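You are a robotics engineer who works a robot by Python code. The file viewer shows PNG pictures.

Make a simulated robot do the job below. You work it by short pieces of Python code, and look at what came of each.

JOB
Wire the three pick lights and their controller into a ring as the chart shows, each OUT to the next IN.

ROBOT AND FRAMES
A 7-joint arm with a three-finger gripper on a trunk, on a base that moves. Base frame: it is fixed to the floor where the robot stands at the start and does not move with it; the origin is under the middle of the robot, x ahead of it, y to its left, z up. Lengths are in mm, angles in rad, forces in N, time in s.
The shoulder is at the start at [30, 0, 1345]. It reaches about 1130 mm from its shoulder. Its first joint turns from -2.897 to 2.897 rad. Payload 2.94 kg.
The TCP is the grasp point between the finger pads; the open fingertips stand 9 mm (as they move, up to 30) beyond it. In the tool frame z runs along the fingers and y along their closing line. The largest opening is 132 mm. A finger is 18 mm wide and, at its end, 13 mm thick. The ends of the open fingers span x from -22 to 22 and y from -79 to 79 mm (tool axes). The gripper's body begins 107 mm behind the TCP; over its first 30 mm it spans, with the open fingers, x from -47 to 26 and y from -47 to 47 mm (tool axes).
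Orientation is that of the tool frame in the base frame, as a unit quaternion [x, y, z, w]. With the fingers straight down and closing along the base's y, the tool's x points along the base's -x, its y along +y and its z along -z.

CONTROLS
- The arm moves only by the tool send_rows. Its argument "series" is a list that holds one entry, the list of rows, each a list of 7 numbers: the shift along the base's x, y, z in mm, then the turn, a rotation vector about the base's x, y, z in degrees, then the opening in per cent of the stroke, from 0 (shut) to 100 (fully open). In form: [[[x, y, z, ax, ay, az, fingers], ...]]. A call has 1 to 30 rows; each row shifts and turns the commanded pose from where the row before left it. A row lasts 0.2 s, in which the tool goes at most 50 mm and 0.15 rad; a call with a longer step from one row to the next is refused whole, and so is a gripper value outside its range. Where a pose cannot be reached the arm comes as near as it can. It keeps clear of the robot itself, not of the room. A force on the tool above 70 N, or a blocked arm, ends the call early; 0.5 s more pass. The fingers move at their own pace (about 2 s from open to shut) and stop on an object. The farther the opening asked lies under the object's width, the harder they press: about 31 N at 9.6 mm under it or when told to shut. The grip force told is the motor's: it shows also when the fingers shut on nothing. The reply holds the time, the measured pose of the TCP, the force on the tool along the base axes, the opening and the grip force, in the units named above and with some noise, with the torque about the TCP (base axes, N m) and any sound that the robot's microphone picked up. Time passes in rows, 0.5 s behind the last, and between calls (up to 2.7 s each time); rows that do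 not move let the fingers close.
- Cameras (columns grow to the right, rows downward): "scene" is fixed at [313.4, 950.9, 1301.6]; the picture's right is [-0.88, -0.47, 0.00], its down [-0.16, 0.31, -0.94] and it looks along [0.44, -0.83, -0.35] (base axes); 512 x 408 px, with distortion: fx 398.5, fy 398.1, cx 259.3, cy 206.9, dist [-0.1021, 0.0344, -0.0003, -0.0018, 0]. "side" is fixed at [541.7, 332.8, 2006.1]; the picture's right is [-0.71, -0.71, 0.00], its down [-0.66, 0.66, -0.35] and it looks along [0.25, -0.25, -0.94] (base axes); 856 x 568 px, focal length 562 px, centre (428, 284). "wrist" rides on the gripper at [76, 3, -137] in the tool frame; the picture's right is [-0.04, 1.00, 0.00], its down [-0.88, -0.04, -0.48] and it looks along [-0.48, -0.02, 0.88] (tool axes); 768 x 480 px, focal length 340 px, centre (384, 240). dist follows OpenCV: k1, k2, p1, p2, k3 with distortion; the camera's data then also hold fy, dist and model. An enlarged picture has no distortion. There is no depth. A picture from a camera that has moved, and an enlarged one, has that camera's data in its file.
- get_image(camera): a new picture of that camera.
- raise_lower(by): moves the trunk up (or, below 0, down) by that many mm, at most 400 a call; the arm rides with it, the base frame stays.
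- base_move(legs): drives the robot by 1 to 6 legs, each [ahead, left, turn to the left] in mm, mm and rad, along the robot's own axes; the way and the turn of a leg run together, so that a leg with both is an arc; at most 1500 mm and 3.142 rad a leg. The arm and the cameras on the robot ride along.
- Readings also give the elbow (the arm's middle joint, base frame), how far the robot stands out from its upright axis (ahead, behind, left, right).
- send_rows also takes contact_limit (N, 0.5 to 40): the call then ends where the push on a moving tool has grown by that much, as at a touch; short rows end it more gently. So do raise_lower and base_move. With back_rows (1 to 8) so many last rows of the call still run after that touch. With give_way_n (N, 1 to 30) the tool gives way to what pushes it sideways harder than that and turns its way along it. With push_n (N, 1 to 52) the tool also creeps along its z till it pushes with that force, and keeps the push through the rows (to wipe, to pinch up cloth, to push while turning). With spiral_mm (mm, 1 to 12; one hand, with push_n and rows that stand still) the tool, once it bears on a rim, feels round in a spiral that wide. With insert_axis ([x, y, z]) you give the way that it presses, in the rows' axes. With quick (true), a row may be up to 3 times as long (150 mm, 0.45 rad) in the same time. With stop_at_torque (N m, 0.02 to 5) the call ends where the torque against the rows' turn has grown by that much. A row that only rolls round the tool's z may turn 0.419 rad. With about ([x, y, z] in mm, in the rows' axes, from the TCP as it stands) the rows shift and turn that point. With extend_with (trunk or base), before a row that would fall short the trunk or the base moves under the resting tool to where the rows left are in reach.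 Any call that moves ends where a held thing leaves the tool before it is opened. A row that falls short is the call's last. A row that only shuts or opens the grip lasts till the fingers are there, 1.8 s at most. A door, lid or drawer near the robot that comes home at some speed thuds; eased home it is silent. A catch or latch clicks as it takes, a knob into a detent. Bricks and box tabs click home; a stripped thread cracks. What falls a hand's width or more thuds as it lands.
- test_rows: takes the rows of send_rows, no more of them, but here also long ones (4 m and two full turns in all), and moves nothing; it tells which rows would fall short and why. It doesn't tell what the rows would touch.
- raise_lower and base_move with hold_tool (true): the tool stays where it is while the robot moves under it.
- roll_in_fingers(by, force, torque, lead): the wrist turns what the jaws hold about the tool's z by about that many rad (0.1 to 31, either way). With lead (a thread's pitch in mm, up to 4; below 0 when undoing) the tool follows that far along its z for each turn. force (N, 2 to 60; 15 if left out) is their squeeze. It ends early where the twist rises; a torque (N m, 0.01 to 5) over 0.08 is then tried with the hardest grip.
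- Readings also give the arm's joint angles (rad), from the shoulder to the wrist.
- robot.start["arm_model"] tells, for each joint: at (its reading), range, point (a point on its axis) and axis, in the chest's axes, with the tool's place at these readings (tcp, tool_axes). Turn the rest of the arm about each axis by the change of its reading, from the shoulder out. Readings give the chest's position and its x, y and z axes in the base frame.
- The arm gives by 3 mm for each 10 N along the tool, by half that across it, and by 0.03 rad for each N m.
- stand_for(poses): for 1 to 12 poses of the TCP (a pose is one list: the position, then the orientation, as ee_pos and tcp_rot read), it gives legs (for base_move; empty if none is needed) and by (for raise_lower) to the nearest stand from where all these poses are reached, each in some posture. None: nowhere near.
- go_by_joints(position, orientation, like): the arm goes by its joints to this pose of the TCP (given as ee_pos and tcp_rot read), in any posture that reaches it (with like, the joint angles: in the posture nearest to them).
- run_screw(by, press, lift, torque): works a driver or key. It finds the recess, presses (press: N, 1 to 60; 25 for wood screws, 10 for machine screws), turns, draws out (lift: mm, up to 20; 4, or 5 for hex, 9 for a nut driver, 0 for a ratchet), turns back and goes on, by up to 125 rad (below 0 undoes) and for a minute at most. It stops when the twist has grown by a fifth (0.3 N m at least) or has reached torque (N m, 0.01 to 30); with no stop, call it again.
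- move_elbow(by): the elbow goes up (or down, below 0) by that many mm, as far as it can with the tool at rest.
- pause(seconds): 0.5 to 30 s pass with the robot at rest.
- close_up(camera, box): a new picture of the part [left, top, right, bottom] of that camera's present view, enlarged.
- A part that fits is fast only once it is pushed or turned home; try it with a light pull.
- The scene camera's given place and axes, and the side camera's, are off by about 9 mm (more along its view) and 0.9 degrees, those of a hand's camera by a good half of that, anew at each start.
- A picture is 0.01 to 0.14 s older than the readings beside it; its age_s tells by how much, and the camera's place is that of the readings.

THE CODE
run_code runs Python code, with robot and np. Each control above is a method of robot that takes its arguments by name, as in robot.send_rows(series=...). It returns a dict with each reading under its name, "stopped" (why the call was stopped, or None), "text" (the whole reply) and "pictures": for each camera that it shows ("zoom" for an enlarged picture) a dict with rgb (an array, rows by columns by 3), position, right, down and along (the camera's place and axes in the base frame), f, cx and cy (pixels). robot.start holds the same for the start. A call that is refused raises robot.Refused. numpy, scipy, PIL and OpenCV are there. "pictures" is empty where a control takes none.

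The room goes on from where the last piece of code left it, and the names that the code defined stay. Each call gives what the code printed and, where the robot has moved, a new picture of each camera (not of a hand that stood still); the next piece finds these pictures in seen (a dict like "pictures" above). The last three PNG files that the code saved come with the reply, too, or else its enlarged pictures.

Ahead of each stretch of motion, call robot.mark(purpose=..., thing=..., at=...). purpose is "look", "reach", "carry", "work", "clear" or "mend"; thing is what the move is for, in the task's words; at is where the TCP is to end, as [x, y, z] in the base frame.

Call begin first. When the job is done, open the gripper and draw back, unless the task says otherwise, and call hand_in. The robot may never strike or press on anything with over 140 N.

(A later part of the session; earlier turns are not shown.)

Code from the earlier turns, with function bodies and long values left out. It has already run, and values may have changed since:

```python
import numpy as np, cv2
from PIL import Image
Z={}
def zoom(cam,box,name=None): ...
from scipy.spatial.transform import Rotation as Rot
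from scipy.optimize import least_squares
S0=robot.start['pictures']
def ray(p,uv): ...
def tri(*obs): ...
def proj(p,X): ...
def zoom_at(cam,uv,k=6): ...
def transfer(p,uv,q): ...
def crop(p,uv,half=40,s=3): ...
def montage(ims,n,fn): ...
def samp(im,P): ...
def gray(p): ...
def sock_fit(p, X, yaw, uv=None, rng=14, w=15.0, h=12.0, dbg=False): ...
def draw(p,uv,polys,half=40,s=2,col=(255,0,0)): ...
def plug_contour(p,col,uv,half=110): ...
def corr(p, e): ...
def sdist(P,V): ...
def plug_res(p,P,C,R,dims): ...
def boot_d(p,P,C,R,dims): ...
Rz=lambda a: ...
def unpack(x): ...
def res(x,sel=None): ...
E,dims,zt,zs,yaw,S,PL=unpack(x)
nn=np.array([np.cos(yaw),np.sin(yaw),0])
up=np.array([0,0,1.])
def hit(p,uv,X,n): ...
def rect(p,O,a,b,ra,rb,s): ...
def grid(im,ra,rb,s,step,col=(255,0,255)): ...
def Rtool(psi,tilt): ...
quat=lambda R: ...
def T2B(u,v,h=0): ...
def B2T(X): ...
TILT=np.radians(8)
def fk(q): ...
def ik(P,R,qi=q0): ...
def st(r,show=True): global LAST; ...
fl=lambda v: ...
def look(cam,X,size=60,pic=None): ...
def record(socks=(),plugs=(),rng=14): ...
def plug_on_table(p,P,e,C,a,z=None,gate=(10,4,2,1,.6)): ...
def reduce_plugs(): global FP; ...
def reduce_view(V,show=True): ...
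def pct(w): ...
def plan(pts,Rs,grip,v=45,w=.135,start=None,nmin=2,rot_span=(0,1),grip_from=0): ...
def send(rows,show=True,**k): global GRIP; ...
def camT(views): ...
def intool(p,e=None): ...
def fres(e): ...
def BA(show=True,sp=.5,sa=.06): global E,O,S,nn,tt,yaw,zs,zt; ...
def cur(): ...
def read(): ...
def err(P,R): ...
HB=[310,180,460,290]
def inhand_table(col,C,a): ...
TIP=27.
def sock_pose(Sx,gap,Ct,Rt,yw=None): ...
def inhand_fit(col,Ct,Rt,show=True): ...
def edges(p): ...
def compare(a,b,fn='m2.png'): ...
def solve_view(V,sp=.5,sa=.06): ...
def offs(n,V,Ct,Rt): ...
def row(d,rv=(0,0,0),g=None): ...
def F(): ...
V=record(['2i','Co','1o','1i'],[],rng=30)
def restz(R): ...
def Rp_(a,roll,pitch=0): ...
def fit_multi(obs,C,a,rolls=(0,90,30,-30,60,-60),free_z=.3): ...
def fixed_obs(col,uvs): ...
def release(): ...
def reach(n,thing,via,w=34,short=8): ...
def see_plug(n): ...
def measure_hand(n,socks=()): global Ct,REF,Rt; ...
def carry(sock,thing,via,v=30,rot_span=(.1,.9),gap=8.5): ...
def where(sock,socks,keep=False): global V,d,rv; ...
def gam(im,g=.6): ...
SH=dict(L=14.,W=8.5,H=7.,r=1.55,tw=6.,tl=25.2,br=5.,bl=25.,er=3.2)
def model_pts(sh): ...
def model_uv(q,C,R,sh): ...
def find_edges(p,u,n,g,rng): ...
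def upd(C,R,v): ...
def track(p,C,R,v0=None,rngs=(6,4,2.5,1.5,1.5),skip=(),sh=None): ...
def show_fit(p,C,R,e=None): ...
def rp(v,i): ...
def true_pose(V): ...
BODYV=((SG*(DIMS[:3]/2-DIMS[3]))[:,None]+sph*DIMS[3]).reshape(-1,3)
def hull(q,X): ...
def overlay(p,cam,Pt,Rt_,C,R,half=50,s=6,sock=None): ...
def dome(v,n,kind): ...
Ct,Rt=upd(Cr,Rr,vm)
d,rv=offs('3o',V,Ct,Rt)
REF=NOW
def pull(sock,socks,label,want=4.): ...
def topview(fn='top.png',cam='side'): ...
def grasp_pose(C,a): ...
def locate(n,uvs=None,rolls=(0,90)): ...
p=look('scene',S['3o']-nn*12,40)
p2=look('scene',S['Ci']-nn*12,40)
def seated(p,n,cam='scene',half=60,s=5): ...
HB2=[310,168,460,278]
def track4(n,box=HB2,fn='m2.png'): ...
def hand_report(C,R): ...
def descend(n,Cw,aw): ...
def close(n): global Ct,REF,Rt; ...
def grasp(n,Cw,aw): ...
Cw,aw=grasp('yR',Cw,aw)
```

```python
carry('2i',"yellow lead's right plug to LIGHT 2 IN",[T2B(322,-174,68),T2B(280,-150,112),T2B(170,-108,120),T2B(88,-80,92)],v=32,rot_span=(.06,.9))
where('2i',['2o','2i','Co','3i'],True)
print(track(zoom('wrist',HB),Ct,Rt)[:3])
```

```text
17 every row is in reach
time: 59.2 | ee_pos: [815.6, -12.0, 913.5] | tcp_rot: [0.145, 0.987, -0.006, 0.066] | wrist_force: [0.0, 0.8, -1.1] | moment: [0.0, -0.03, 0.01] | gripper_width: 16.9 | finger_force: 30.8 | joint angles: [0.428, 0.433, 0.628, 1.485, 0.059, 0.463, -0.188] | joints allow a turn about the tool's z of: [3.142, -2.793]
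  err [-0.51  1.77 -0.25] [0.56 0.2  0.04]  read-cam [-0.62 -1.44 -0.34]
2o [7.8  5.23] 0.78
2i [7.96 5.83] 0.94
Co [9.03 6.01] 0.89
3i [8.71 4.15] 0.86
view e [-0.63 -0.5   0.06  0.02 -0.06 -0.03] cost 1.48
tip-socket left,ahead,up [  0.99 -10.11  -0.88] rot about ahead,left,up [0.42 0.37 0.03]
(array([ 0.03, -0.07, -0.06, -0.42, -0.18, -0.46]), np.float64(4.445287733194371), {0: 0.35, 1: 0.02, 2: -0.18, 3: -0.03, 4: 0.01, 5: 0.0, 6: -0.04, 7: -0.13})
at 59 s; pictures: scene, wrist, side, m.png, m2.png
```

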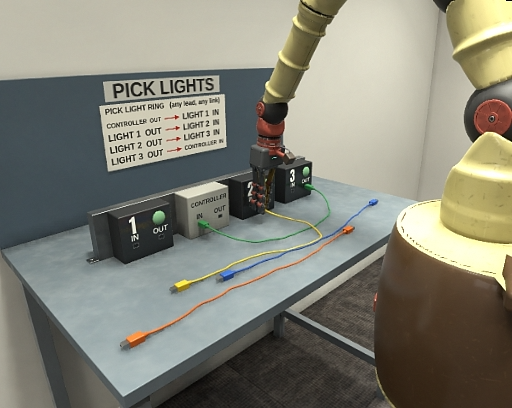

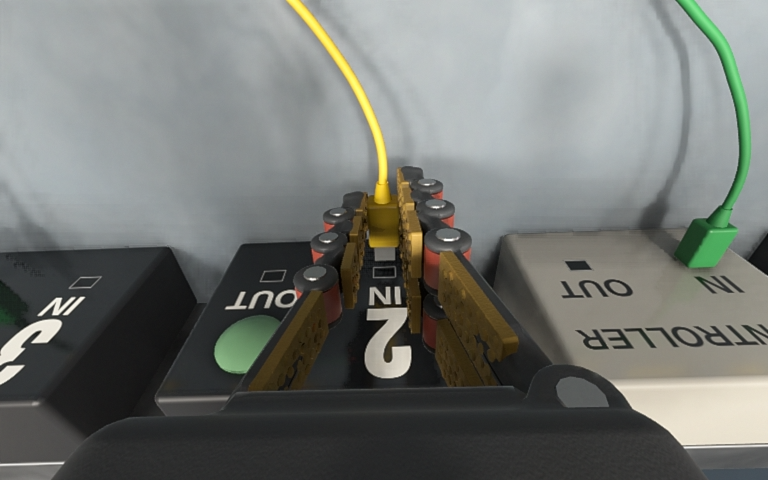

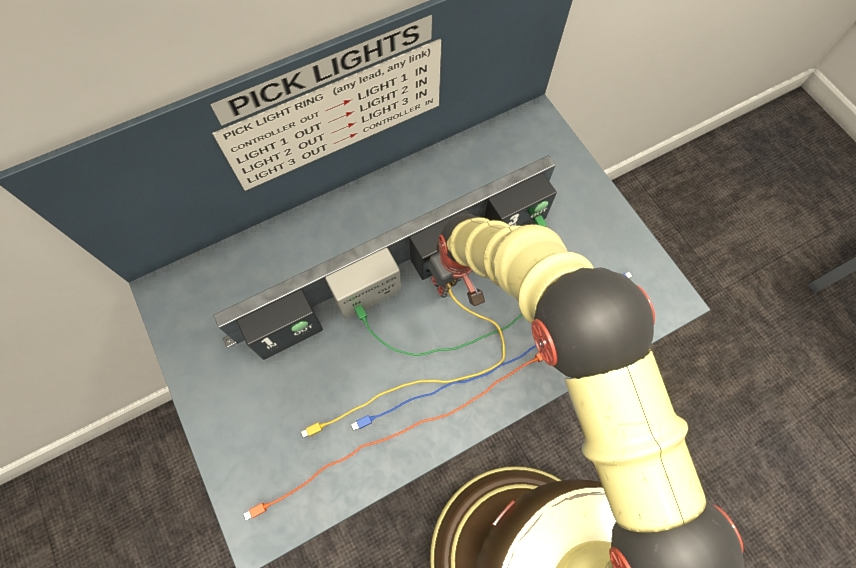

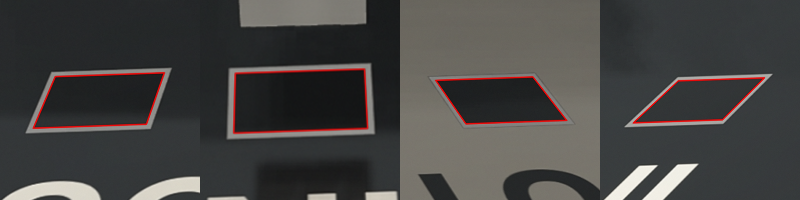

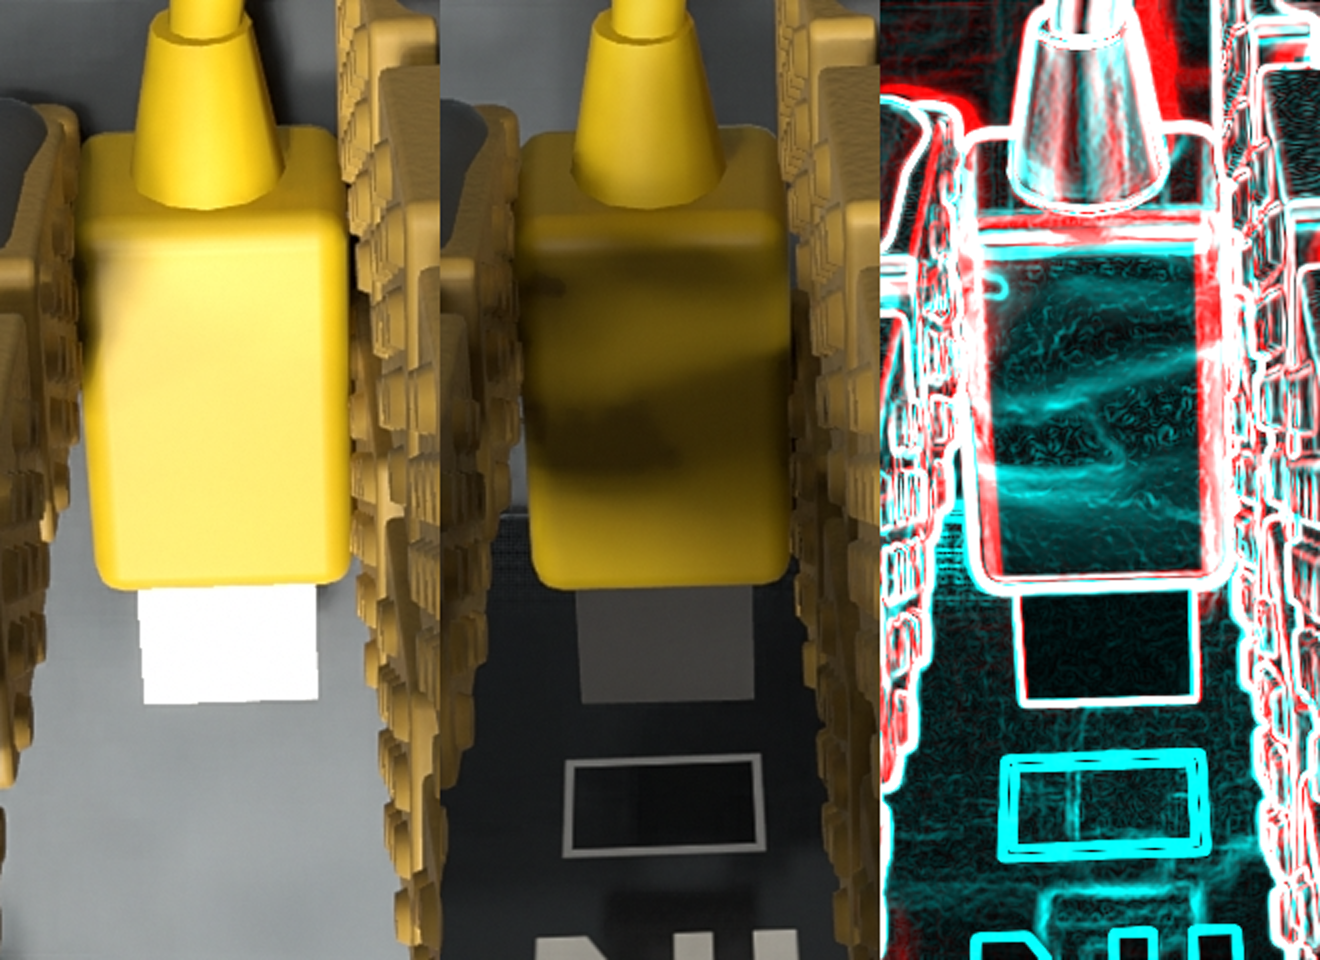

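```python
def insert(sock,socks,thing,vtr=None):
    global Ct,Rt,d,rv
    if vtr is not None: Ct,Rt=upd(Ct,Rt,vtr)
    d,rv=offs(sock,V,Ct,Rt);P,R=V['pose'];tipv=R@(Ct+Rt[:,0]*TIP)
    robot.mark(purpose='work',thing=thing,at=fl(P-d+nn*13.5))
    lat=-(d-nn*(d@nn))*.85+up*.15;go=-d@nn-1.5
    rows=[row(lat/2+nn*go*.33,-rv*.35)]*2+[row(nn*go*.34)]+[row(nn*2.)]*5
    r=send(rows,contact_limit=8,about=fl(tipv));print('F left,ahead,up',F())
    where(sock,socks)
    if d@nn<4: print('NOT IN');return False
    r=send([row(nn*1.2)]*13,contact_limit=23+min(0,F()[1]));print('F left,ahead,up',F())
    where(sock,socks)
    return 'snap' in r['text']
def pull(sock,socks,label):
    f=max(0,-F()[1]);back=f*.56+1.5;n=max(2,int(np.ceil(back/2.5)))
    robot.mark(purpose='work',thing="light pull on the plug in "+label,at=fl(cur()[0]))
    send([row((-nn*back-up*back*.1)/n)]*n+[row([0,0,0])]*2);print('F left,ahead,up',F())
    where(sock,socks)
vt=track(zoom('wrist',HB),Ct,Rt)[0]
ok=insert('2i',['2o','Co','3i'],"yellow lead's plug into LIGHT 2 IN",vt*[0,1,0,0,0,1]);print(ok)
if ok: pull('2i',['2o','Co','3i'],'LIGHT 2 IN')
```

```text
tip-socket left,ahead,up [  0.71 -10.11  -0.88] rot about ahead,left,up [ 0.42  0.37 -0.43]
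time: 61.2 | ee_pos: [832.8, -15.8, 914.7] | tcp_rot: [0.146, 0.987, -0.009, 0.066] | wrist_force: [-4.6, 0.1, 4.2] | moment: [-0.02, -0.01, 0.02] | gripper_width: 16.9 | finger_force: 31.0 | joint angles: [0.422, 0.469, 0.609, 1.44, 0.044, 0.485, -0.168] | joints allow a turn about the tool's z of: [3.142, -2.793]
F left,ahead,up [-1.23 -4.43  4.2 ]
2o [-3.75  7.44] 0.77
Co [-0.75  6.05] 0.79
3i [-5.86  7.73] 0.75
view e [ 0.22 -0.6   0.33  0.02  0.01  0.03] cost 0.78
tip-socket left,ahead,up [0.15 6.89 0.06] rot about ahead,left,up [ 0.1   0.11 -0.48]
time: 64.5 | ee_pos: [838.2, -17.1, 915.0] | tcp_rot: [0.142, 0.988, -0.01, 0.061] | wrist_force: [-5.3, 2.5, 3.8] | moment: [-0.02, 0.0, 0.03] | gripper_width: 16.9 | finger_force: 30.2 | joint angles: [0.421, 0.49, 0.597, 1.417, 0.035, 0.511, -0.162] | joints allow a turn about the tool's z of: [3.142, -2.793] | heard: snap | stopped in row 13: the force on the tool changed by as much as was asked; the commanded pose now lies on the row's line, as far along as the tool got
F left,ahead,up [ 0.87 -5.79  3.8 ]
2o [-3.86 -0.48] 0.88
Co [-11.43  -0.62] 0.8
3i [-0.76 -0.92] 0.81
view e [ 0.47  0.06 -0.72 -0.    0.04  0.  ] cost 0.96
tip-socket left,ahead,up [ 0.19 13.23 -0.1 ] rot about ahead,left,up [-0.02  0.76 -0.18]
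True
time: 65.4 | ee_pos: [837.7, -17.0, 914.5] | tcp_rot: [0.142, 0.987, -0.009, 0.072] | wrist_force: [5.1, -0.4, -0.4] | mean force: [5.0, -0.5, 0.34] | moment: [0.01, -0.12, 0.07] | gripper_width: 16.9 | finger_force: 30.6 | joint angles: [0.422, 0.471, 0.607, 1.435, 0.047, 0.48, -0.178] | joints allow a turn about the tool's z of: [3.142, -2.793]
F left,ahead,up [ 1.08  5.   -0.4 ]
2o [-10.3   14.93] 0.64
Co [-1.02 12.19] 0.7
3i [-16.52  16.06] 0.69
view e [ 0.58 -1.21  0.98  0.04  0.02  0.07] cost 2.98
tip-socket left,ahead,up [ 0.18 13.18  0.05] rot about ahead,left,up [ 0.07 -0.22 -0.08]
at 65 s; pictures: scene, wrist, side, m.png, m2.png
```

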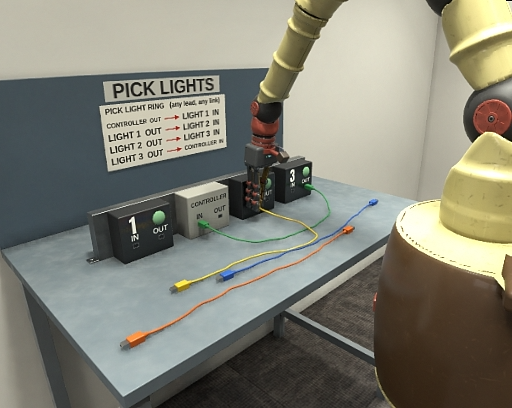

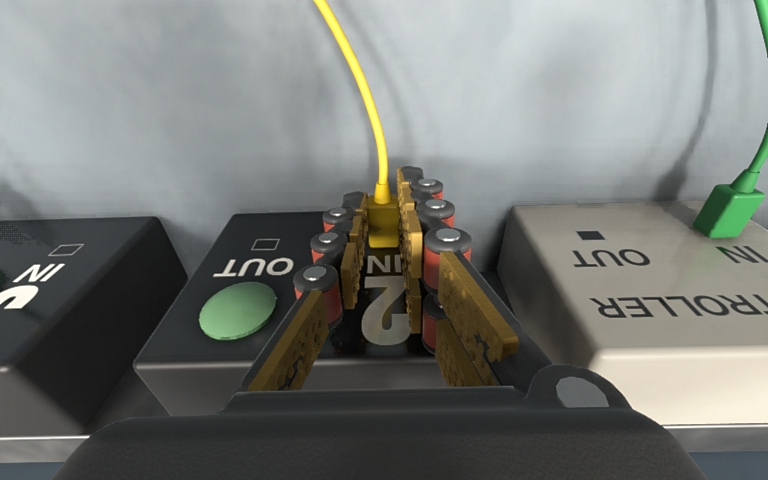

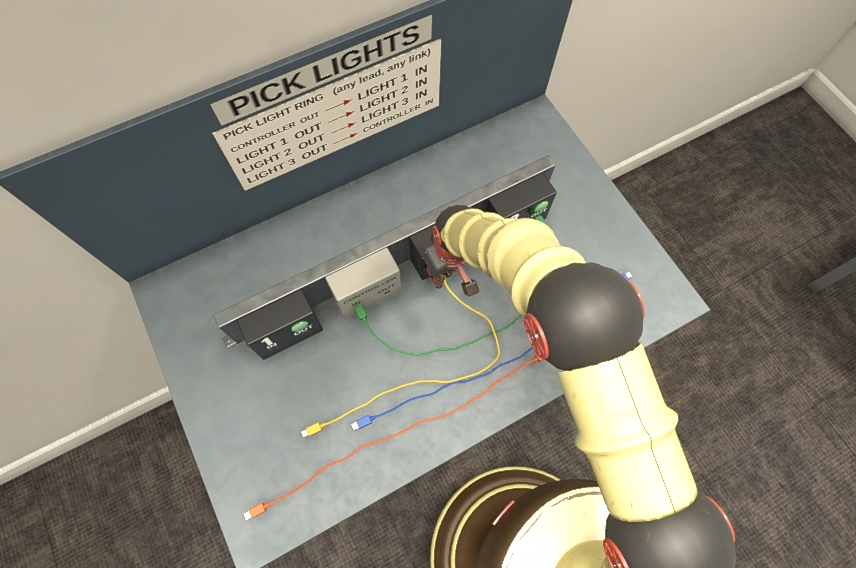

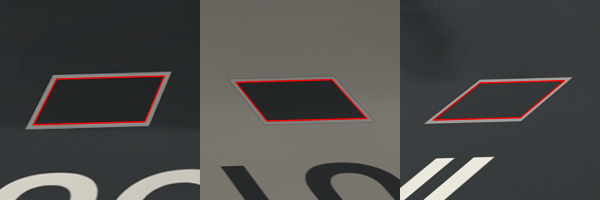

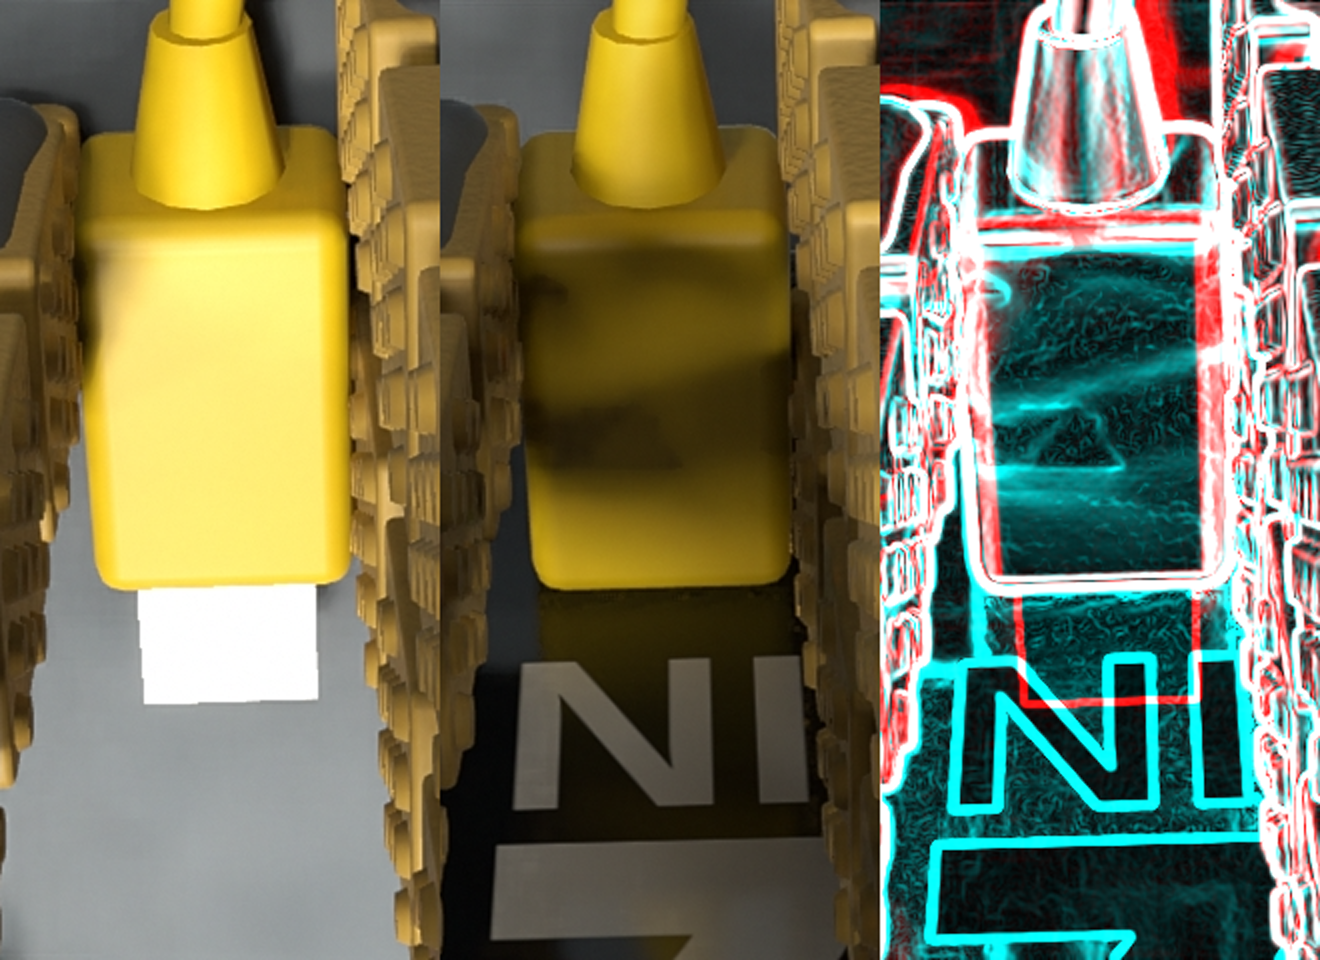

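```python
b=locate('yL',{'scene':(182,285),'side':(314,429)})
if abs(np.degrees(b[3][3]))<8:
    release()
    C,a=reach('yL',"yellow lead's left plug",[T2B(30,-85,122),T2B(-130,-150,130),T2B(-270,-174,118)],w=32)
    C1,R1,Cw,aw=track4('yL');print(Cw,PL['yL'])
```

```text
0 0.085 292 [-318.33 -179.91    7.02] [70.62  0.29 -0.22] -0.01
90 0.136 290 [-318.27 -179.92    7.03] [ 70.73 104.28  -0.57] -2.66
time: 68.2 | ee_pos: [818.6, -14.4, 945.2] | tcp_rot: [0.141, 0.987, -0.008, 0.071] | wrist_force: [-0.3, -0.6, 0.7] | moment: [0.0, -0.04, -0.04] | gripper_width: 33.7 | finger_force: 0.0 | joint angles: [0.431, 0.387, 0.609, 1.501, 0.051, 0.499, -0.188] | joints allow a turn about the tool's z of: [3.142, -2.793]
16 every row is in reach
time: 72.5 | ee_pos: [795.1, 378.2, 887.7] | tcp_rot: [-0.574, 0.816, 0.038, 0.055] | wrist_force: [-0.1, -0.1, 0.7] | moment: [-0.02, 0.02, 0.01] | gripper_width: 31.1 | finger_force: 0.1 | joint angles: [-0.199, 0.365, 0.737, 1.531, 0.267, 0.445, -1.264] | joints allow a turn about the tool's z of: [4.363, -1.745]
  err [ 1.27  0.58 -1.4 ] [-0.4  -0.09 -0.61]  read-cam [-0.58  0.89 -0.62]
yL moved [ 0.29 -1.    0.  ] -0.23 fit 0.131 -0.01
edge fit [ 0.61 -0.05 -0.77  0.1 ] 3.4 {0: 0.05, 1: -0.12, 2: 0.2, 3: -0.07, 4: 0.15, 5: 0.07, 6: 0.04, 7: -0.18}
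[798.9  387.52 854.35] (array([798.65, 386.96, 855.11]), np.float64(1.2285812866517791))
at 72 s; pictures: scene, wrist, side, m3.png, m.png, m2.png
```

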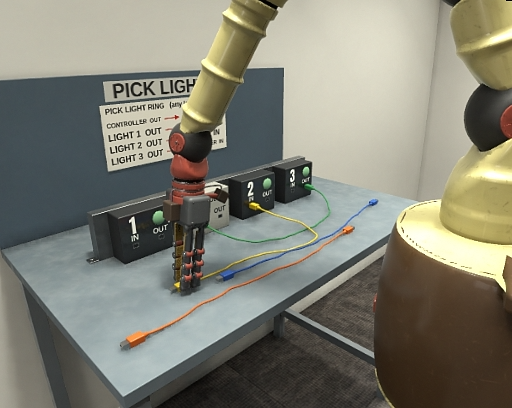

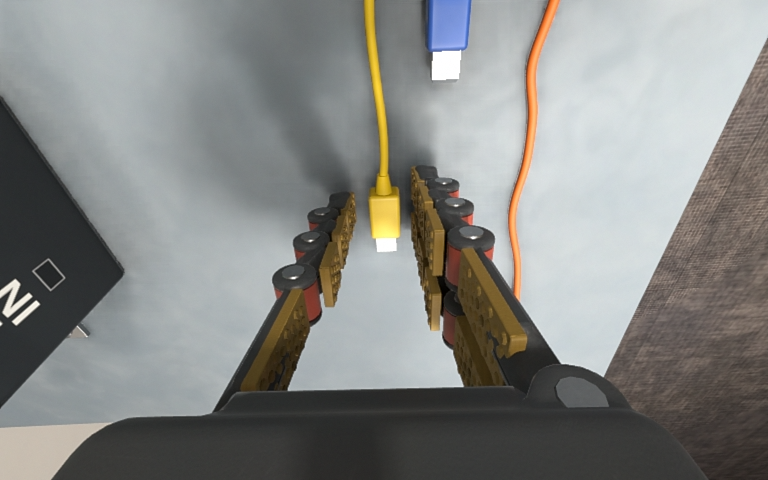

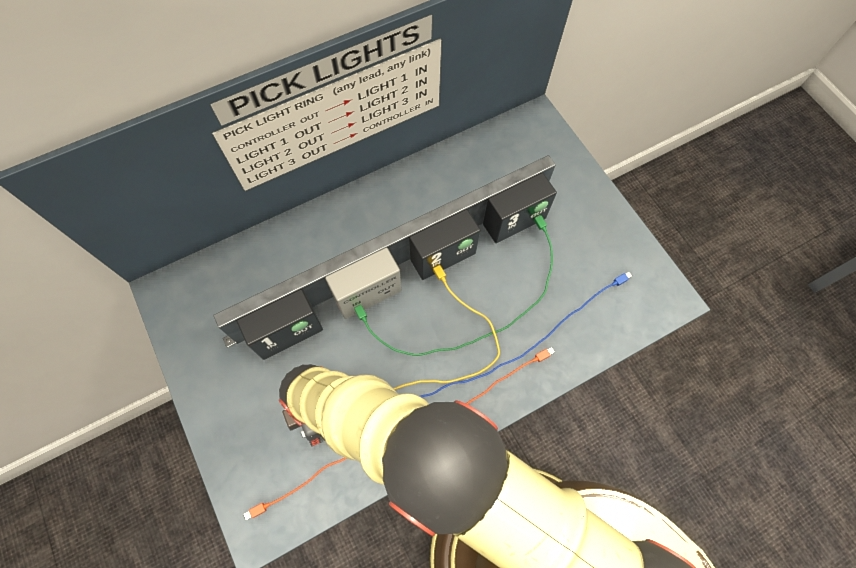

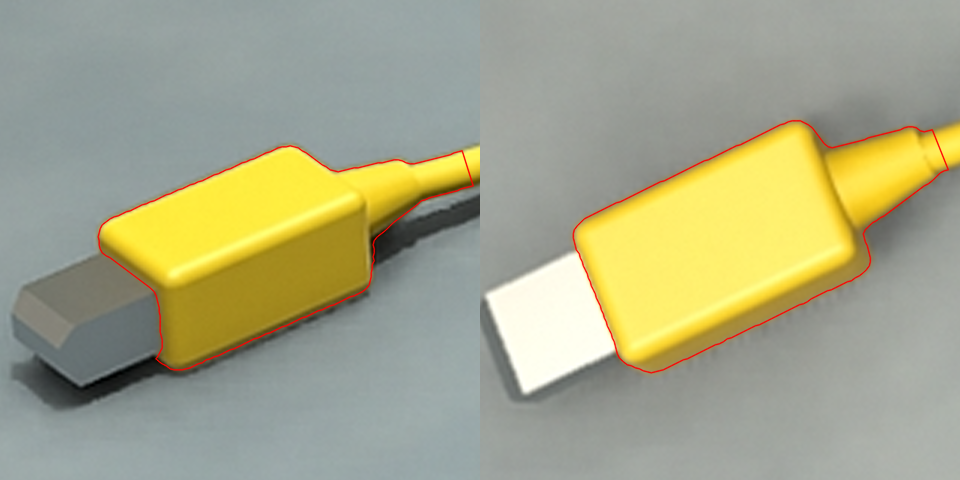

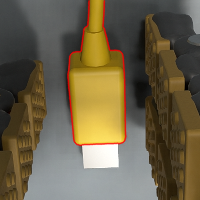

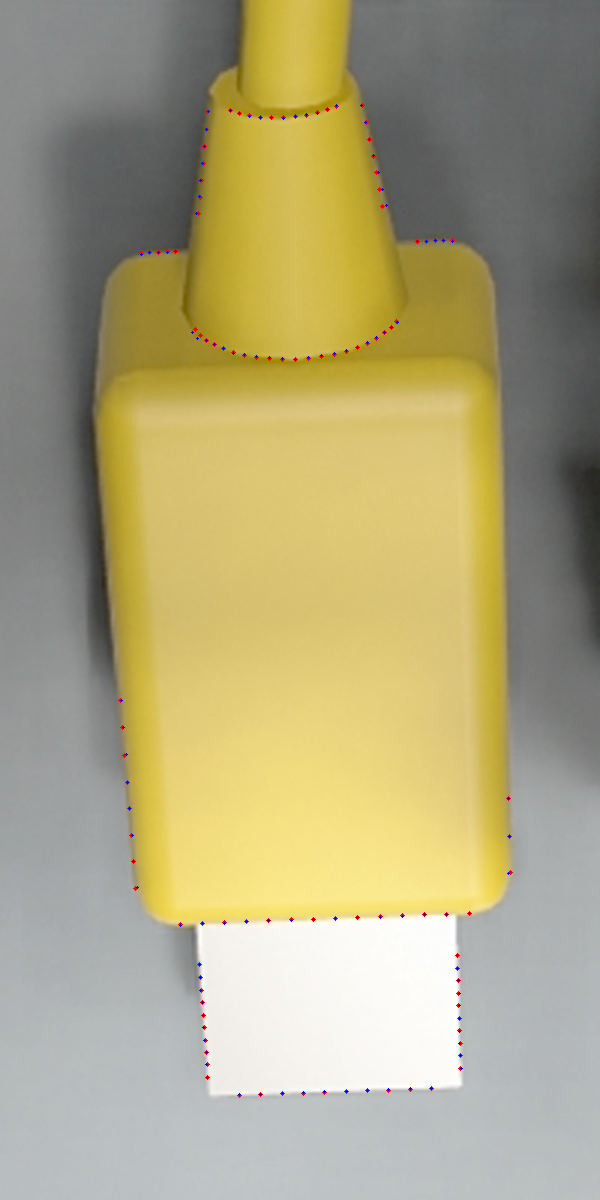

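```python
Cw,aw=grasp('yL',(Cw*2+PL['yL'][0])/3,aw)
```

```text
time: 73.4 | ee_pos: [794.6, 377.8, 882.6] | tcp_rot: [-0.579, 0.812, 0.042, 0.056] | wrist_force: [-0.7, 1.7, 2.0] | moment: [0.04, 0.08, -0.07] | gripper_width: 25.2 | finger_force: 0.2 | joint angles: [-0.192, 0.374, 0.747, 1.52, 0.298, 0.445, -1.312] | joints allow a turn about the tool's z of: [4.363, -1.745]
edge fit [ 0.59  0.82 -0.69 -1.1 ] 7.1 {0: 0.27, 1: 0.04, 2: 0.49, 3: -0.2, 4: -0.09, 5: -0.03, 6: -0.02, 7: -0.15}
in hand [-7.49 -1.54 28.64] fwd 11.51 below 27.3 rot [-0.28  0.15 -1.71]
time: 74.4 | ee_pos: [794.6, 379.2, 881.8] | tcp_rot: [-0.579, 0.813, 0.043, 0.055] | wrist_force: [0.2, 0.2, 0.6] | mean force: [-0.65, 0.09, 1.74] | moment: [-0.01, -0.02, -0.01] | gripper_width: 17.6 | finger_force: 30.5 | joint angles: [-0.194, 0.377, 0.747, 1.52, 0.295, 0.445, -1.307] | joints allow a turn about the tool's z of: [4.363, -1.745]
edge fit [-5.23 -0.67  9.29  1.01] 12.6 {0: -0.06, 1: 0.72, 2: -0.44, 3: -0.12, 4: 1.29, 5: 0.09, 6: -0.9, 7: 0.19}
in hand [-0.42  2.56 16.3 ] fwd 2.22 below 16.07 rot [-0.34  0.04 -9.65]
at 74 s; pictures: scene, wrist, side, m2.png, m3.png
```

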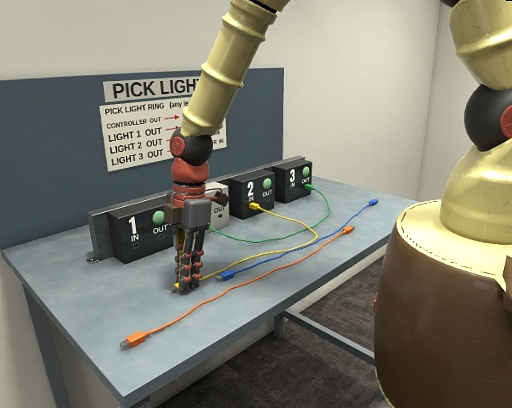

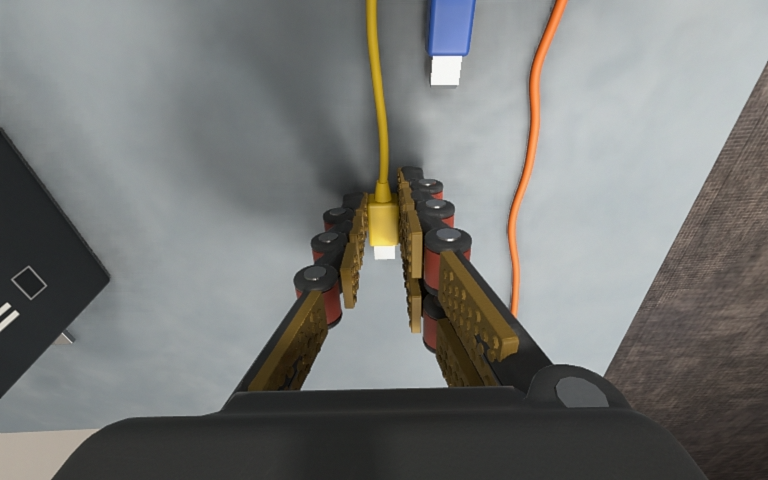

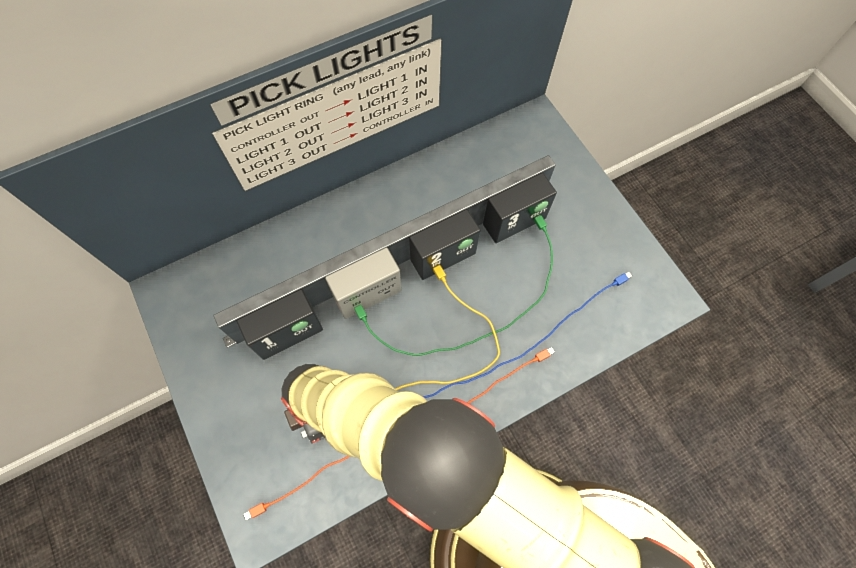

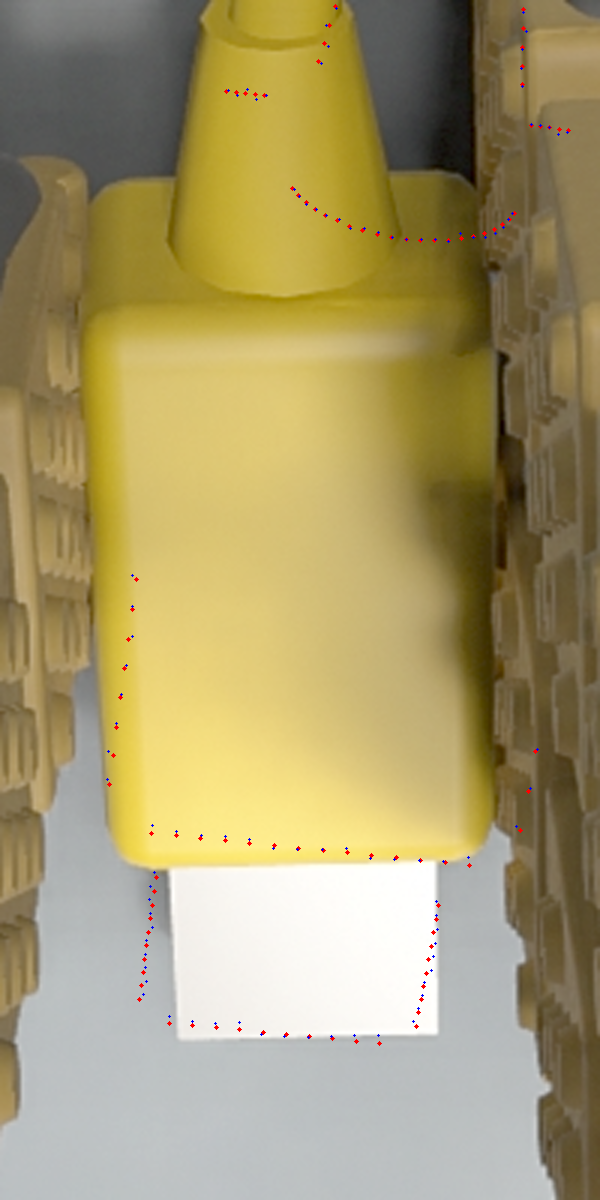

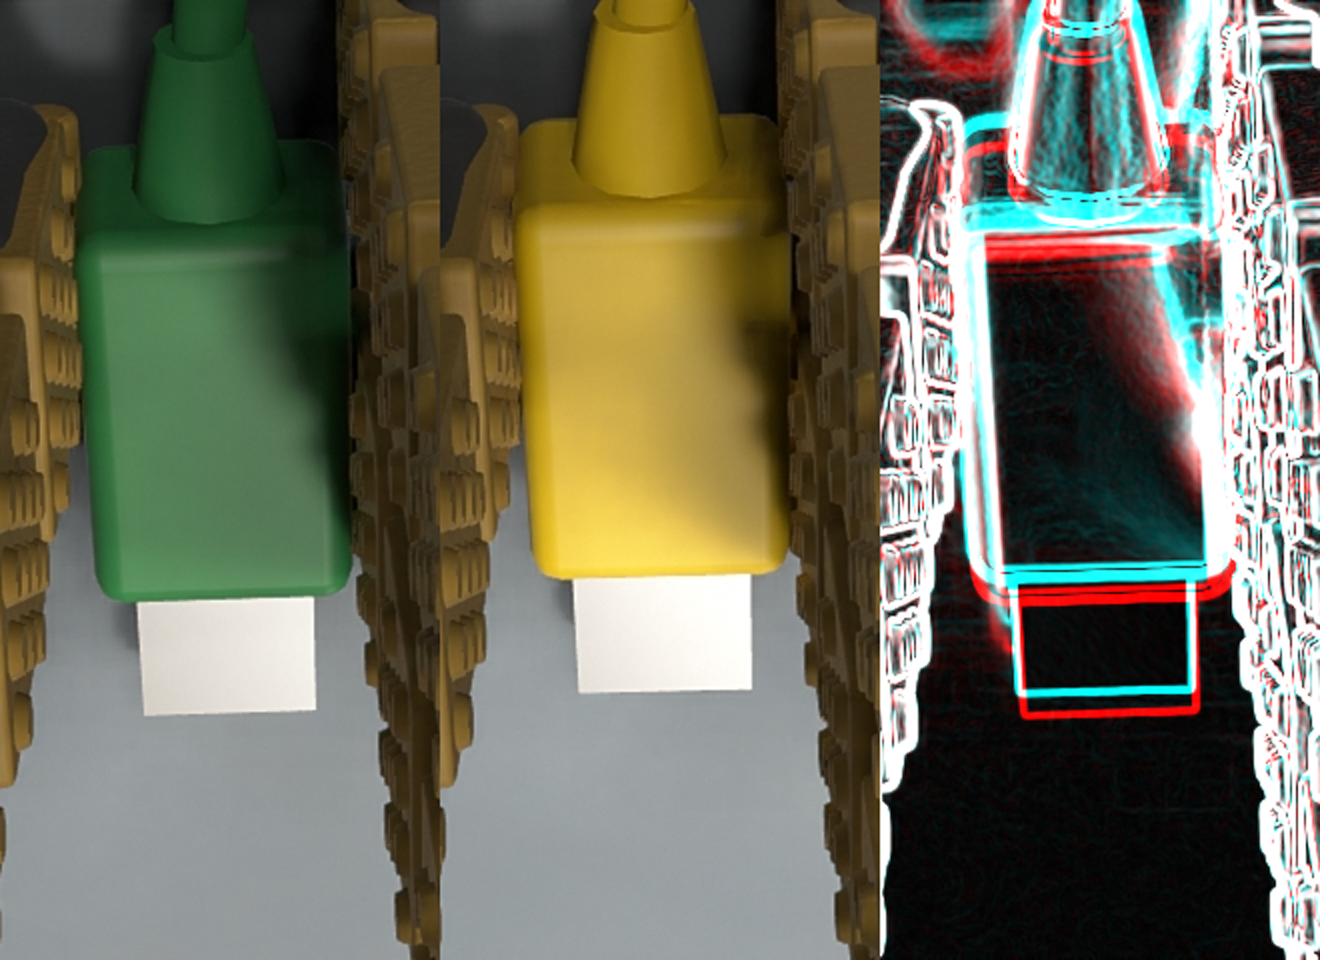

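```python
def refit(n,C1):
    global Ct,Rt,REF
    P,R=cur();best=None
    for dx in(0,-.7,.7):
        X=P+R@np.array([C1[0]+dx,-.25,C1[2]]);a=np.arctan2(-R[1,0],-R[0,0])-np.radians(.5)
        p=zoom('wrist',HB);q=intool(p);C0=R.T@(X-P);R0=R.T@Rz(a);v=np.zeros(4)
        U=lambda v:upd(C0,R0,np.array([v[0],v[1],v[2],0,0,v[3]]))
        for rng in(6,3,1.5,1.5):
            u,nr,g=model_uv(q,*U(v),SH);e,m=find_edges(p,u,nr,g,rng);w=np.clip(m/.35,0,1)
            o=least_squares(lambda v:np.r_[((model_uv(q,*U(v),SH)[0]-e)*nr).sum(1)*w,v[2]*1.],v,loss='soft_l1',f_scale=.3);v=o.x
        sc_=np.clip(m,0,1).sum()-o.cost
        if best is None or sc_>best[0]:best=(sc_,U(v),e,o.cost)
    Ct,Rt=best[1];REF=p;print('cost',round(best[3],1));hand_report(Ct,Rt);Image.fromarray(show_fit(p,Ct,Rt,best[2])).save('m2.png')
def close(n,C1):
    send([[0,0,0,0,0,0,0]]);refit(n,C1)
def grasp(n,Cw,aw):
    C1,R1,Cw,aw=descend(n,Cw,aw)
    if 11.6<C1@R1[:,0]<12.8 and -C1@R1[:,2]<27.9: close(n,C1)
    else: print('NOT CLOSED')
    return Cw,aw,C1
refit('yL',[-7.49,-1.54,28.64])
P,R=cur();p=look('scene',P+R@Ct,50)
Image.fromarray(overlay(p,'scene',P,R,Ct,Rt,half=90,s=4)).save('m.png')
```

```text
cost 4.1
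in hand [-7.28 -0.21 27.77] fwd 11.1 below 26.48 rot [-0.34  0.06 -0.73]
at 74 s; pictures: m2.png, m.png
```

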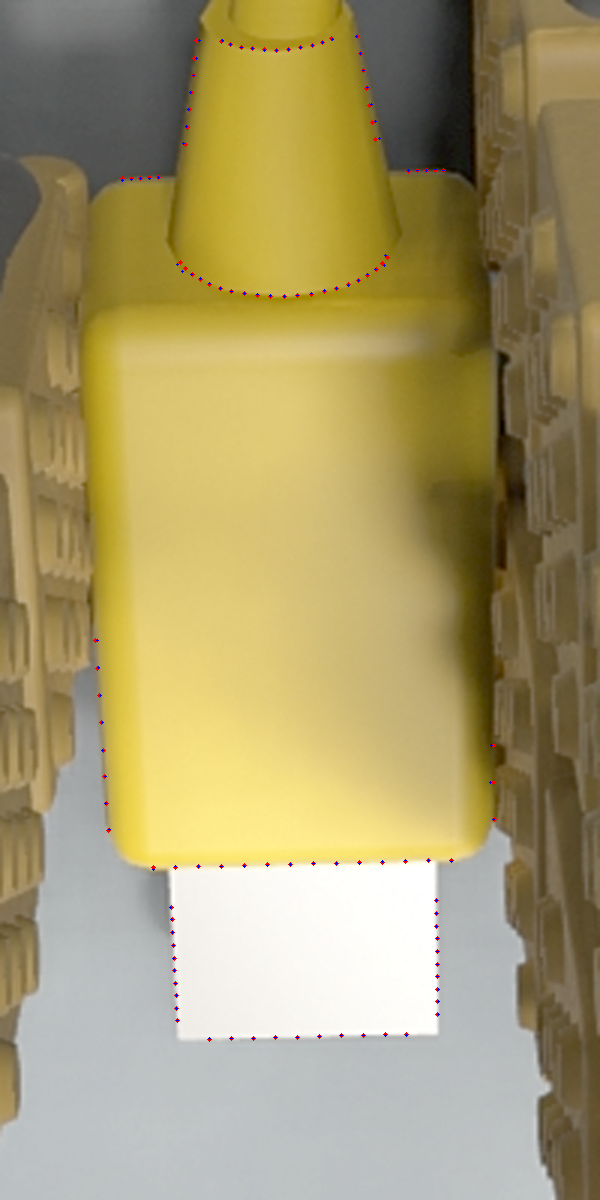

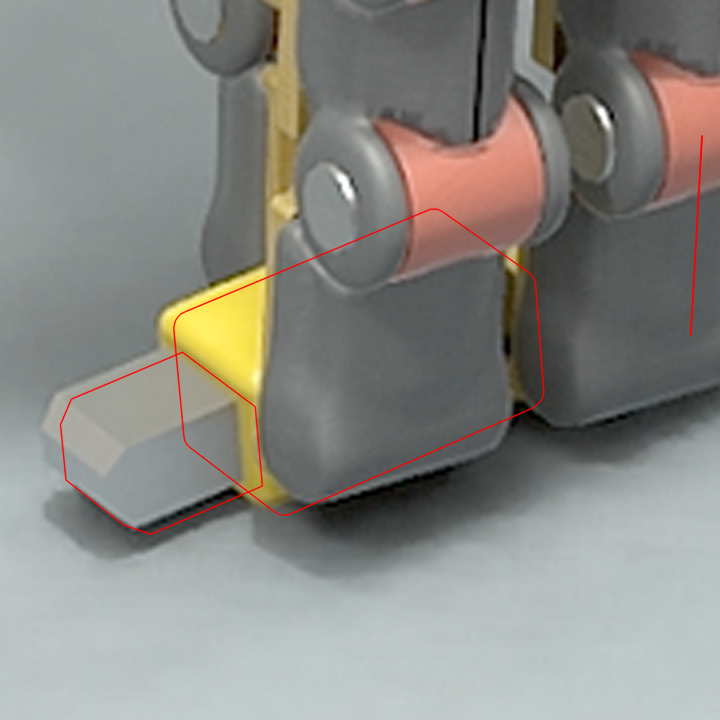

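```python
print(B2T(cur()[0]))
carry('1o',"yellow lead's left plug to LIGHT 1 OUT",[T2B(-303,-173,58),T2B(-282,-135,82),T2B(-256,-85,76)],v=30,rot_span=(.08,.92))
where('1o',['1o','1i','Co'],True)
vt=track(zoom('wrist',HB),Ct,Rt);print(vt[:3])
```

```text
[-305.95 -181.61   32.36]
17 every row is in reach
time: 78.3 | ee_pos: [905.7, 286.8, 915.7] | tcp_rot: [0.137, 0.988, -0.007, 0.071] | wrist_force: [-0.1, 0.0, 0.3] | moment: [0.01, -0.03, -0.01] | gripper_width: 17.6 | finger_force: 31.0 | joint angles: [-0.093, 0.51, 0.588, 1.382, -0.096, 0.52, 0.452] | joints allow a turn about the tool's z of: [2.443, -3.316]
  err [1.67 1.1  1.19] [-0.16 -0.13 -0.05]  read-cam [-2.32  1.72  0.24]
1o [-7.47 16.82] 0.96
1i [-9.79 17.58] 0.85
Co [-0.02 14.86] 0.8
view e [ 0.84 -1.61 -0.82  0.06 -0.02 -0.05] cost 3.62
tip-socket left,ahead,up [ 2.27 -9.05  0.88] rot about ahead,left,up [-0.16 -0.11 -0.02]
(array([ 0.26,  0.04, -0.37,  0.3 , -0.4 ,  0.48]), np.float64(4.412514252329034), {0: 0.16, 1: -0.05, 2: -0.28, 3: -0.11, 4: 0.16, 5: 0.0, 6: 0.11, 7: -0.13})
at 78 s; pictures: scene, wrist, side, m.png, m2.png
```

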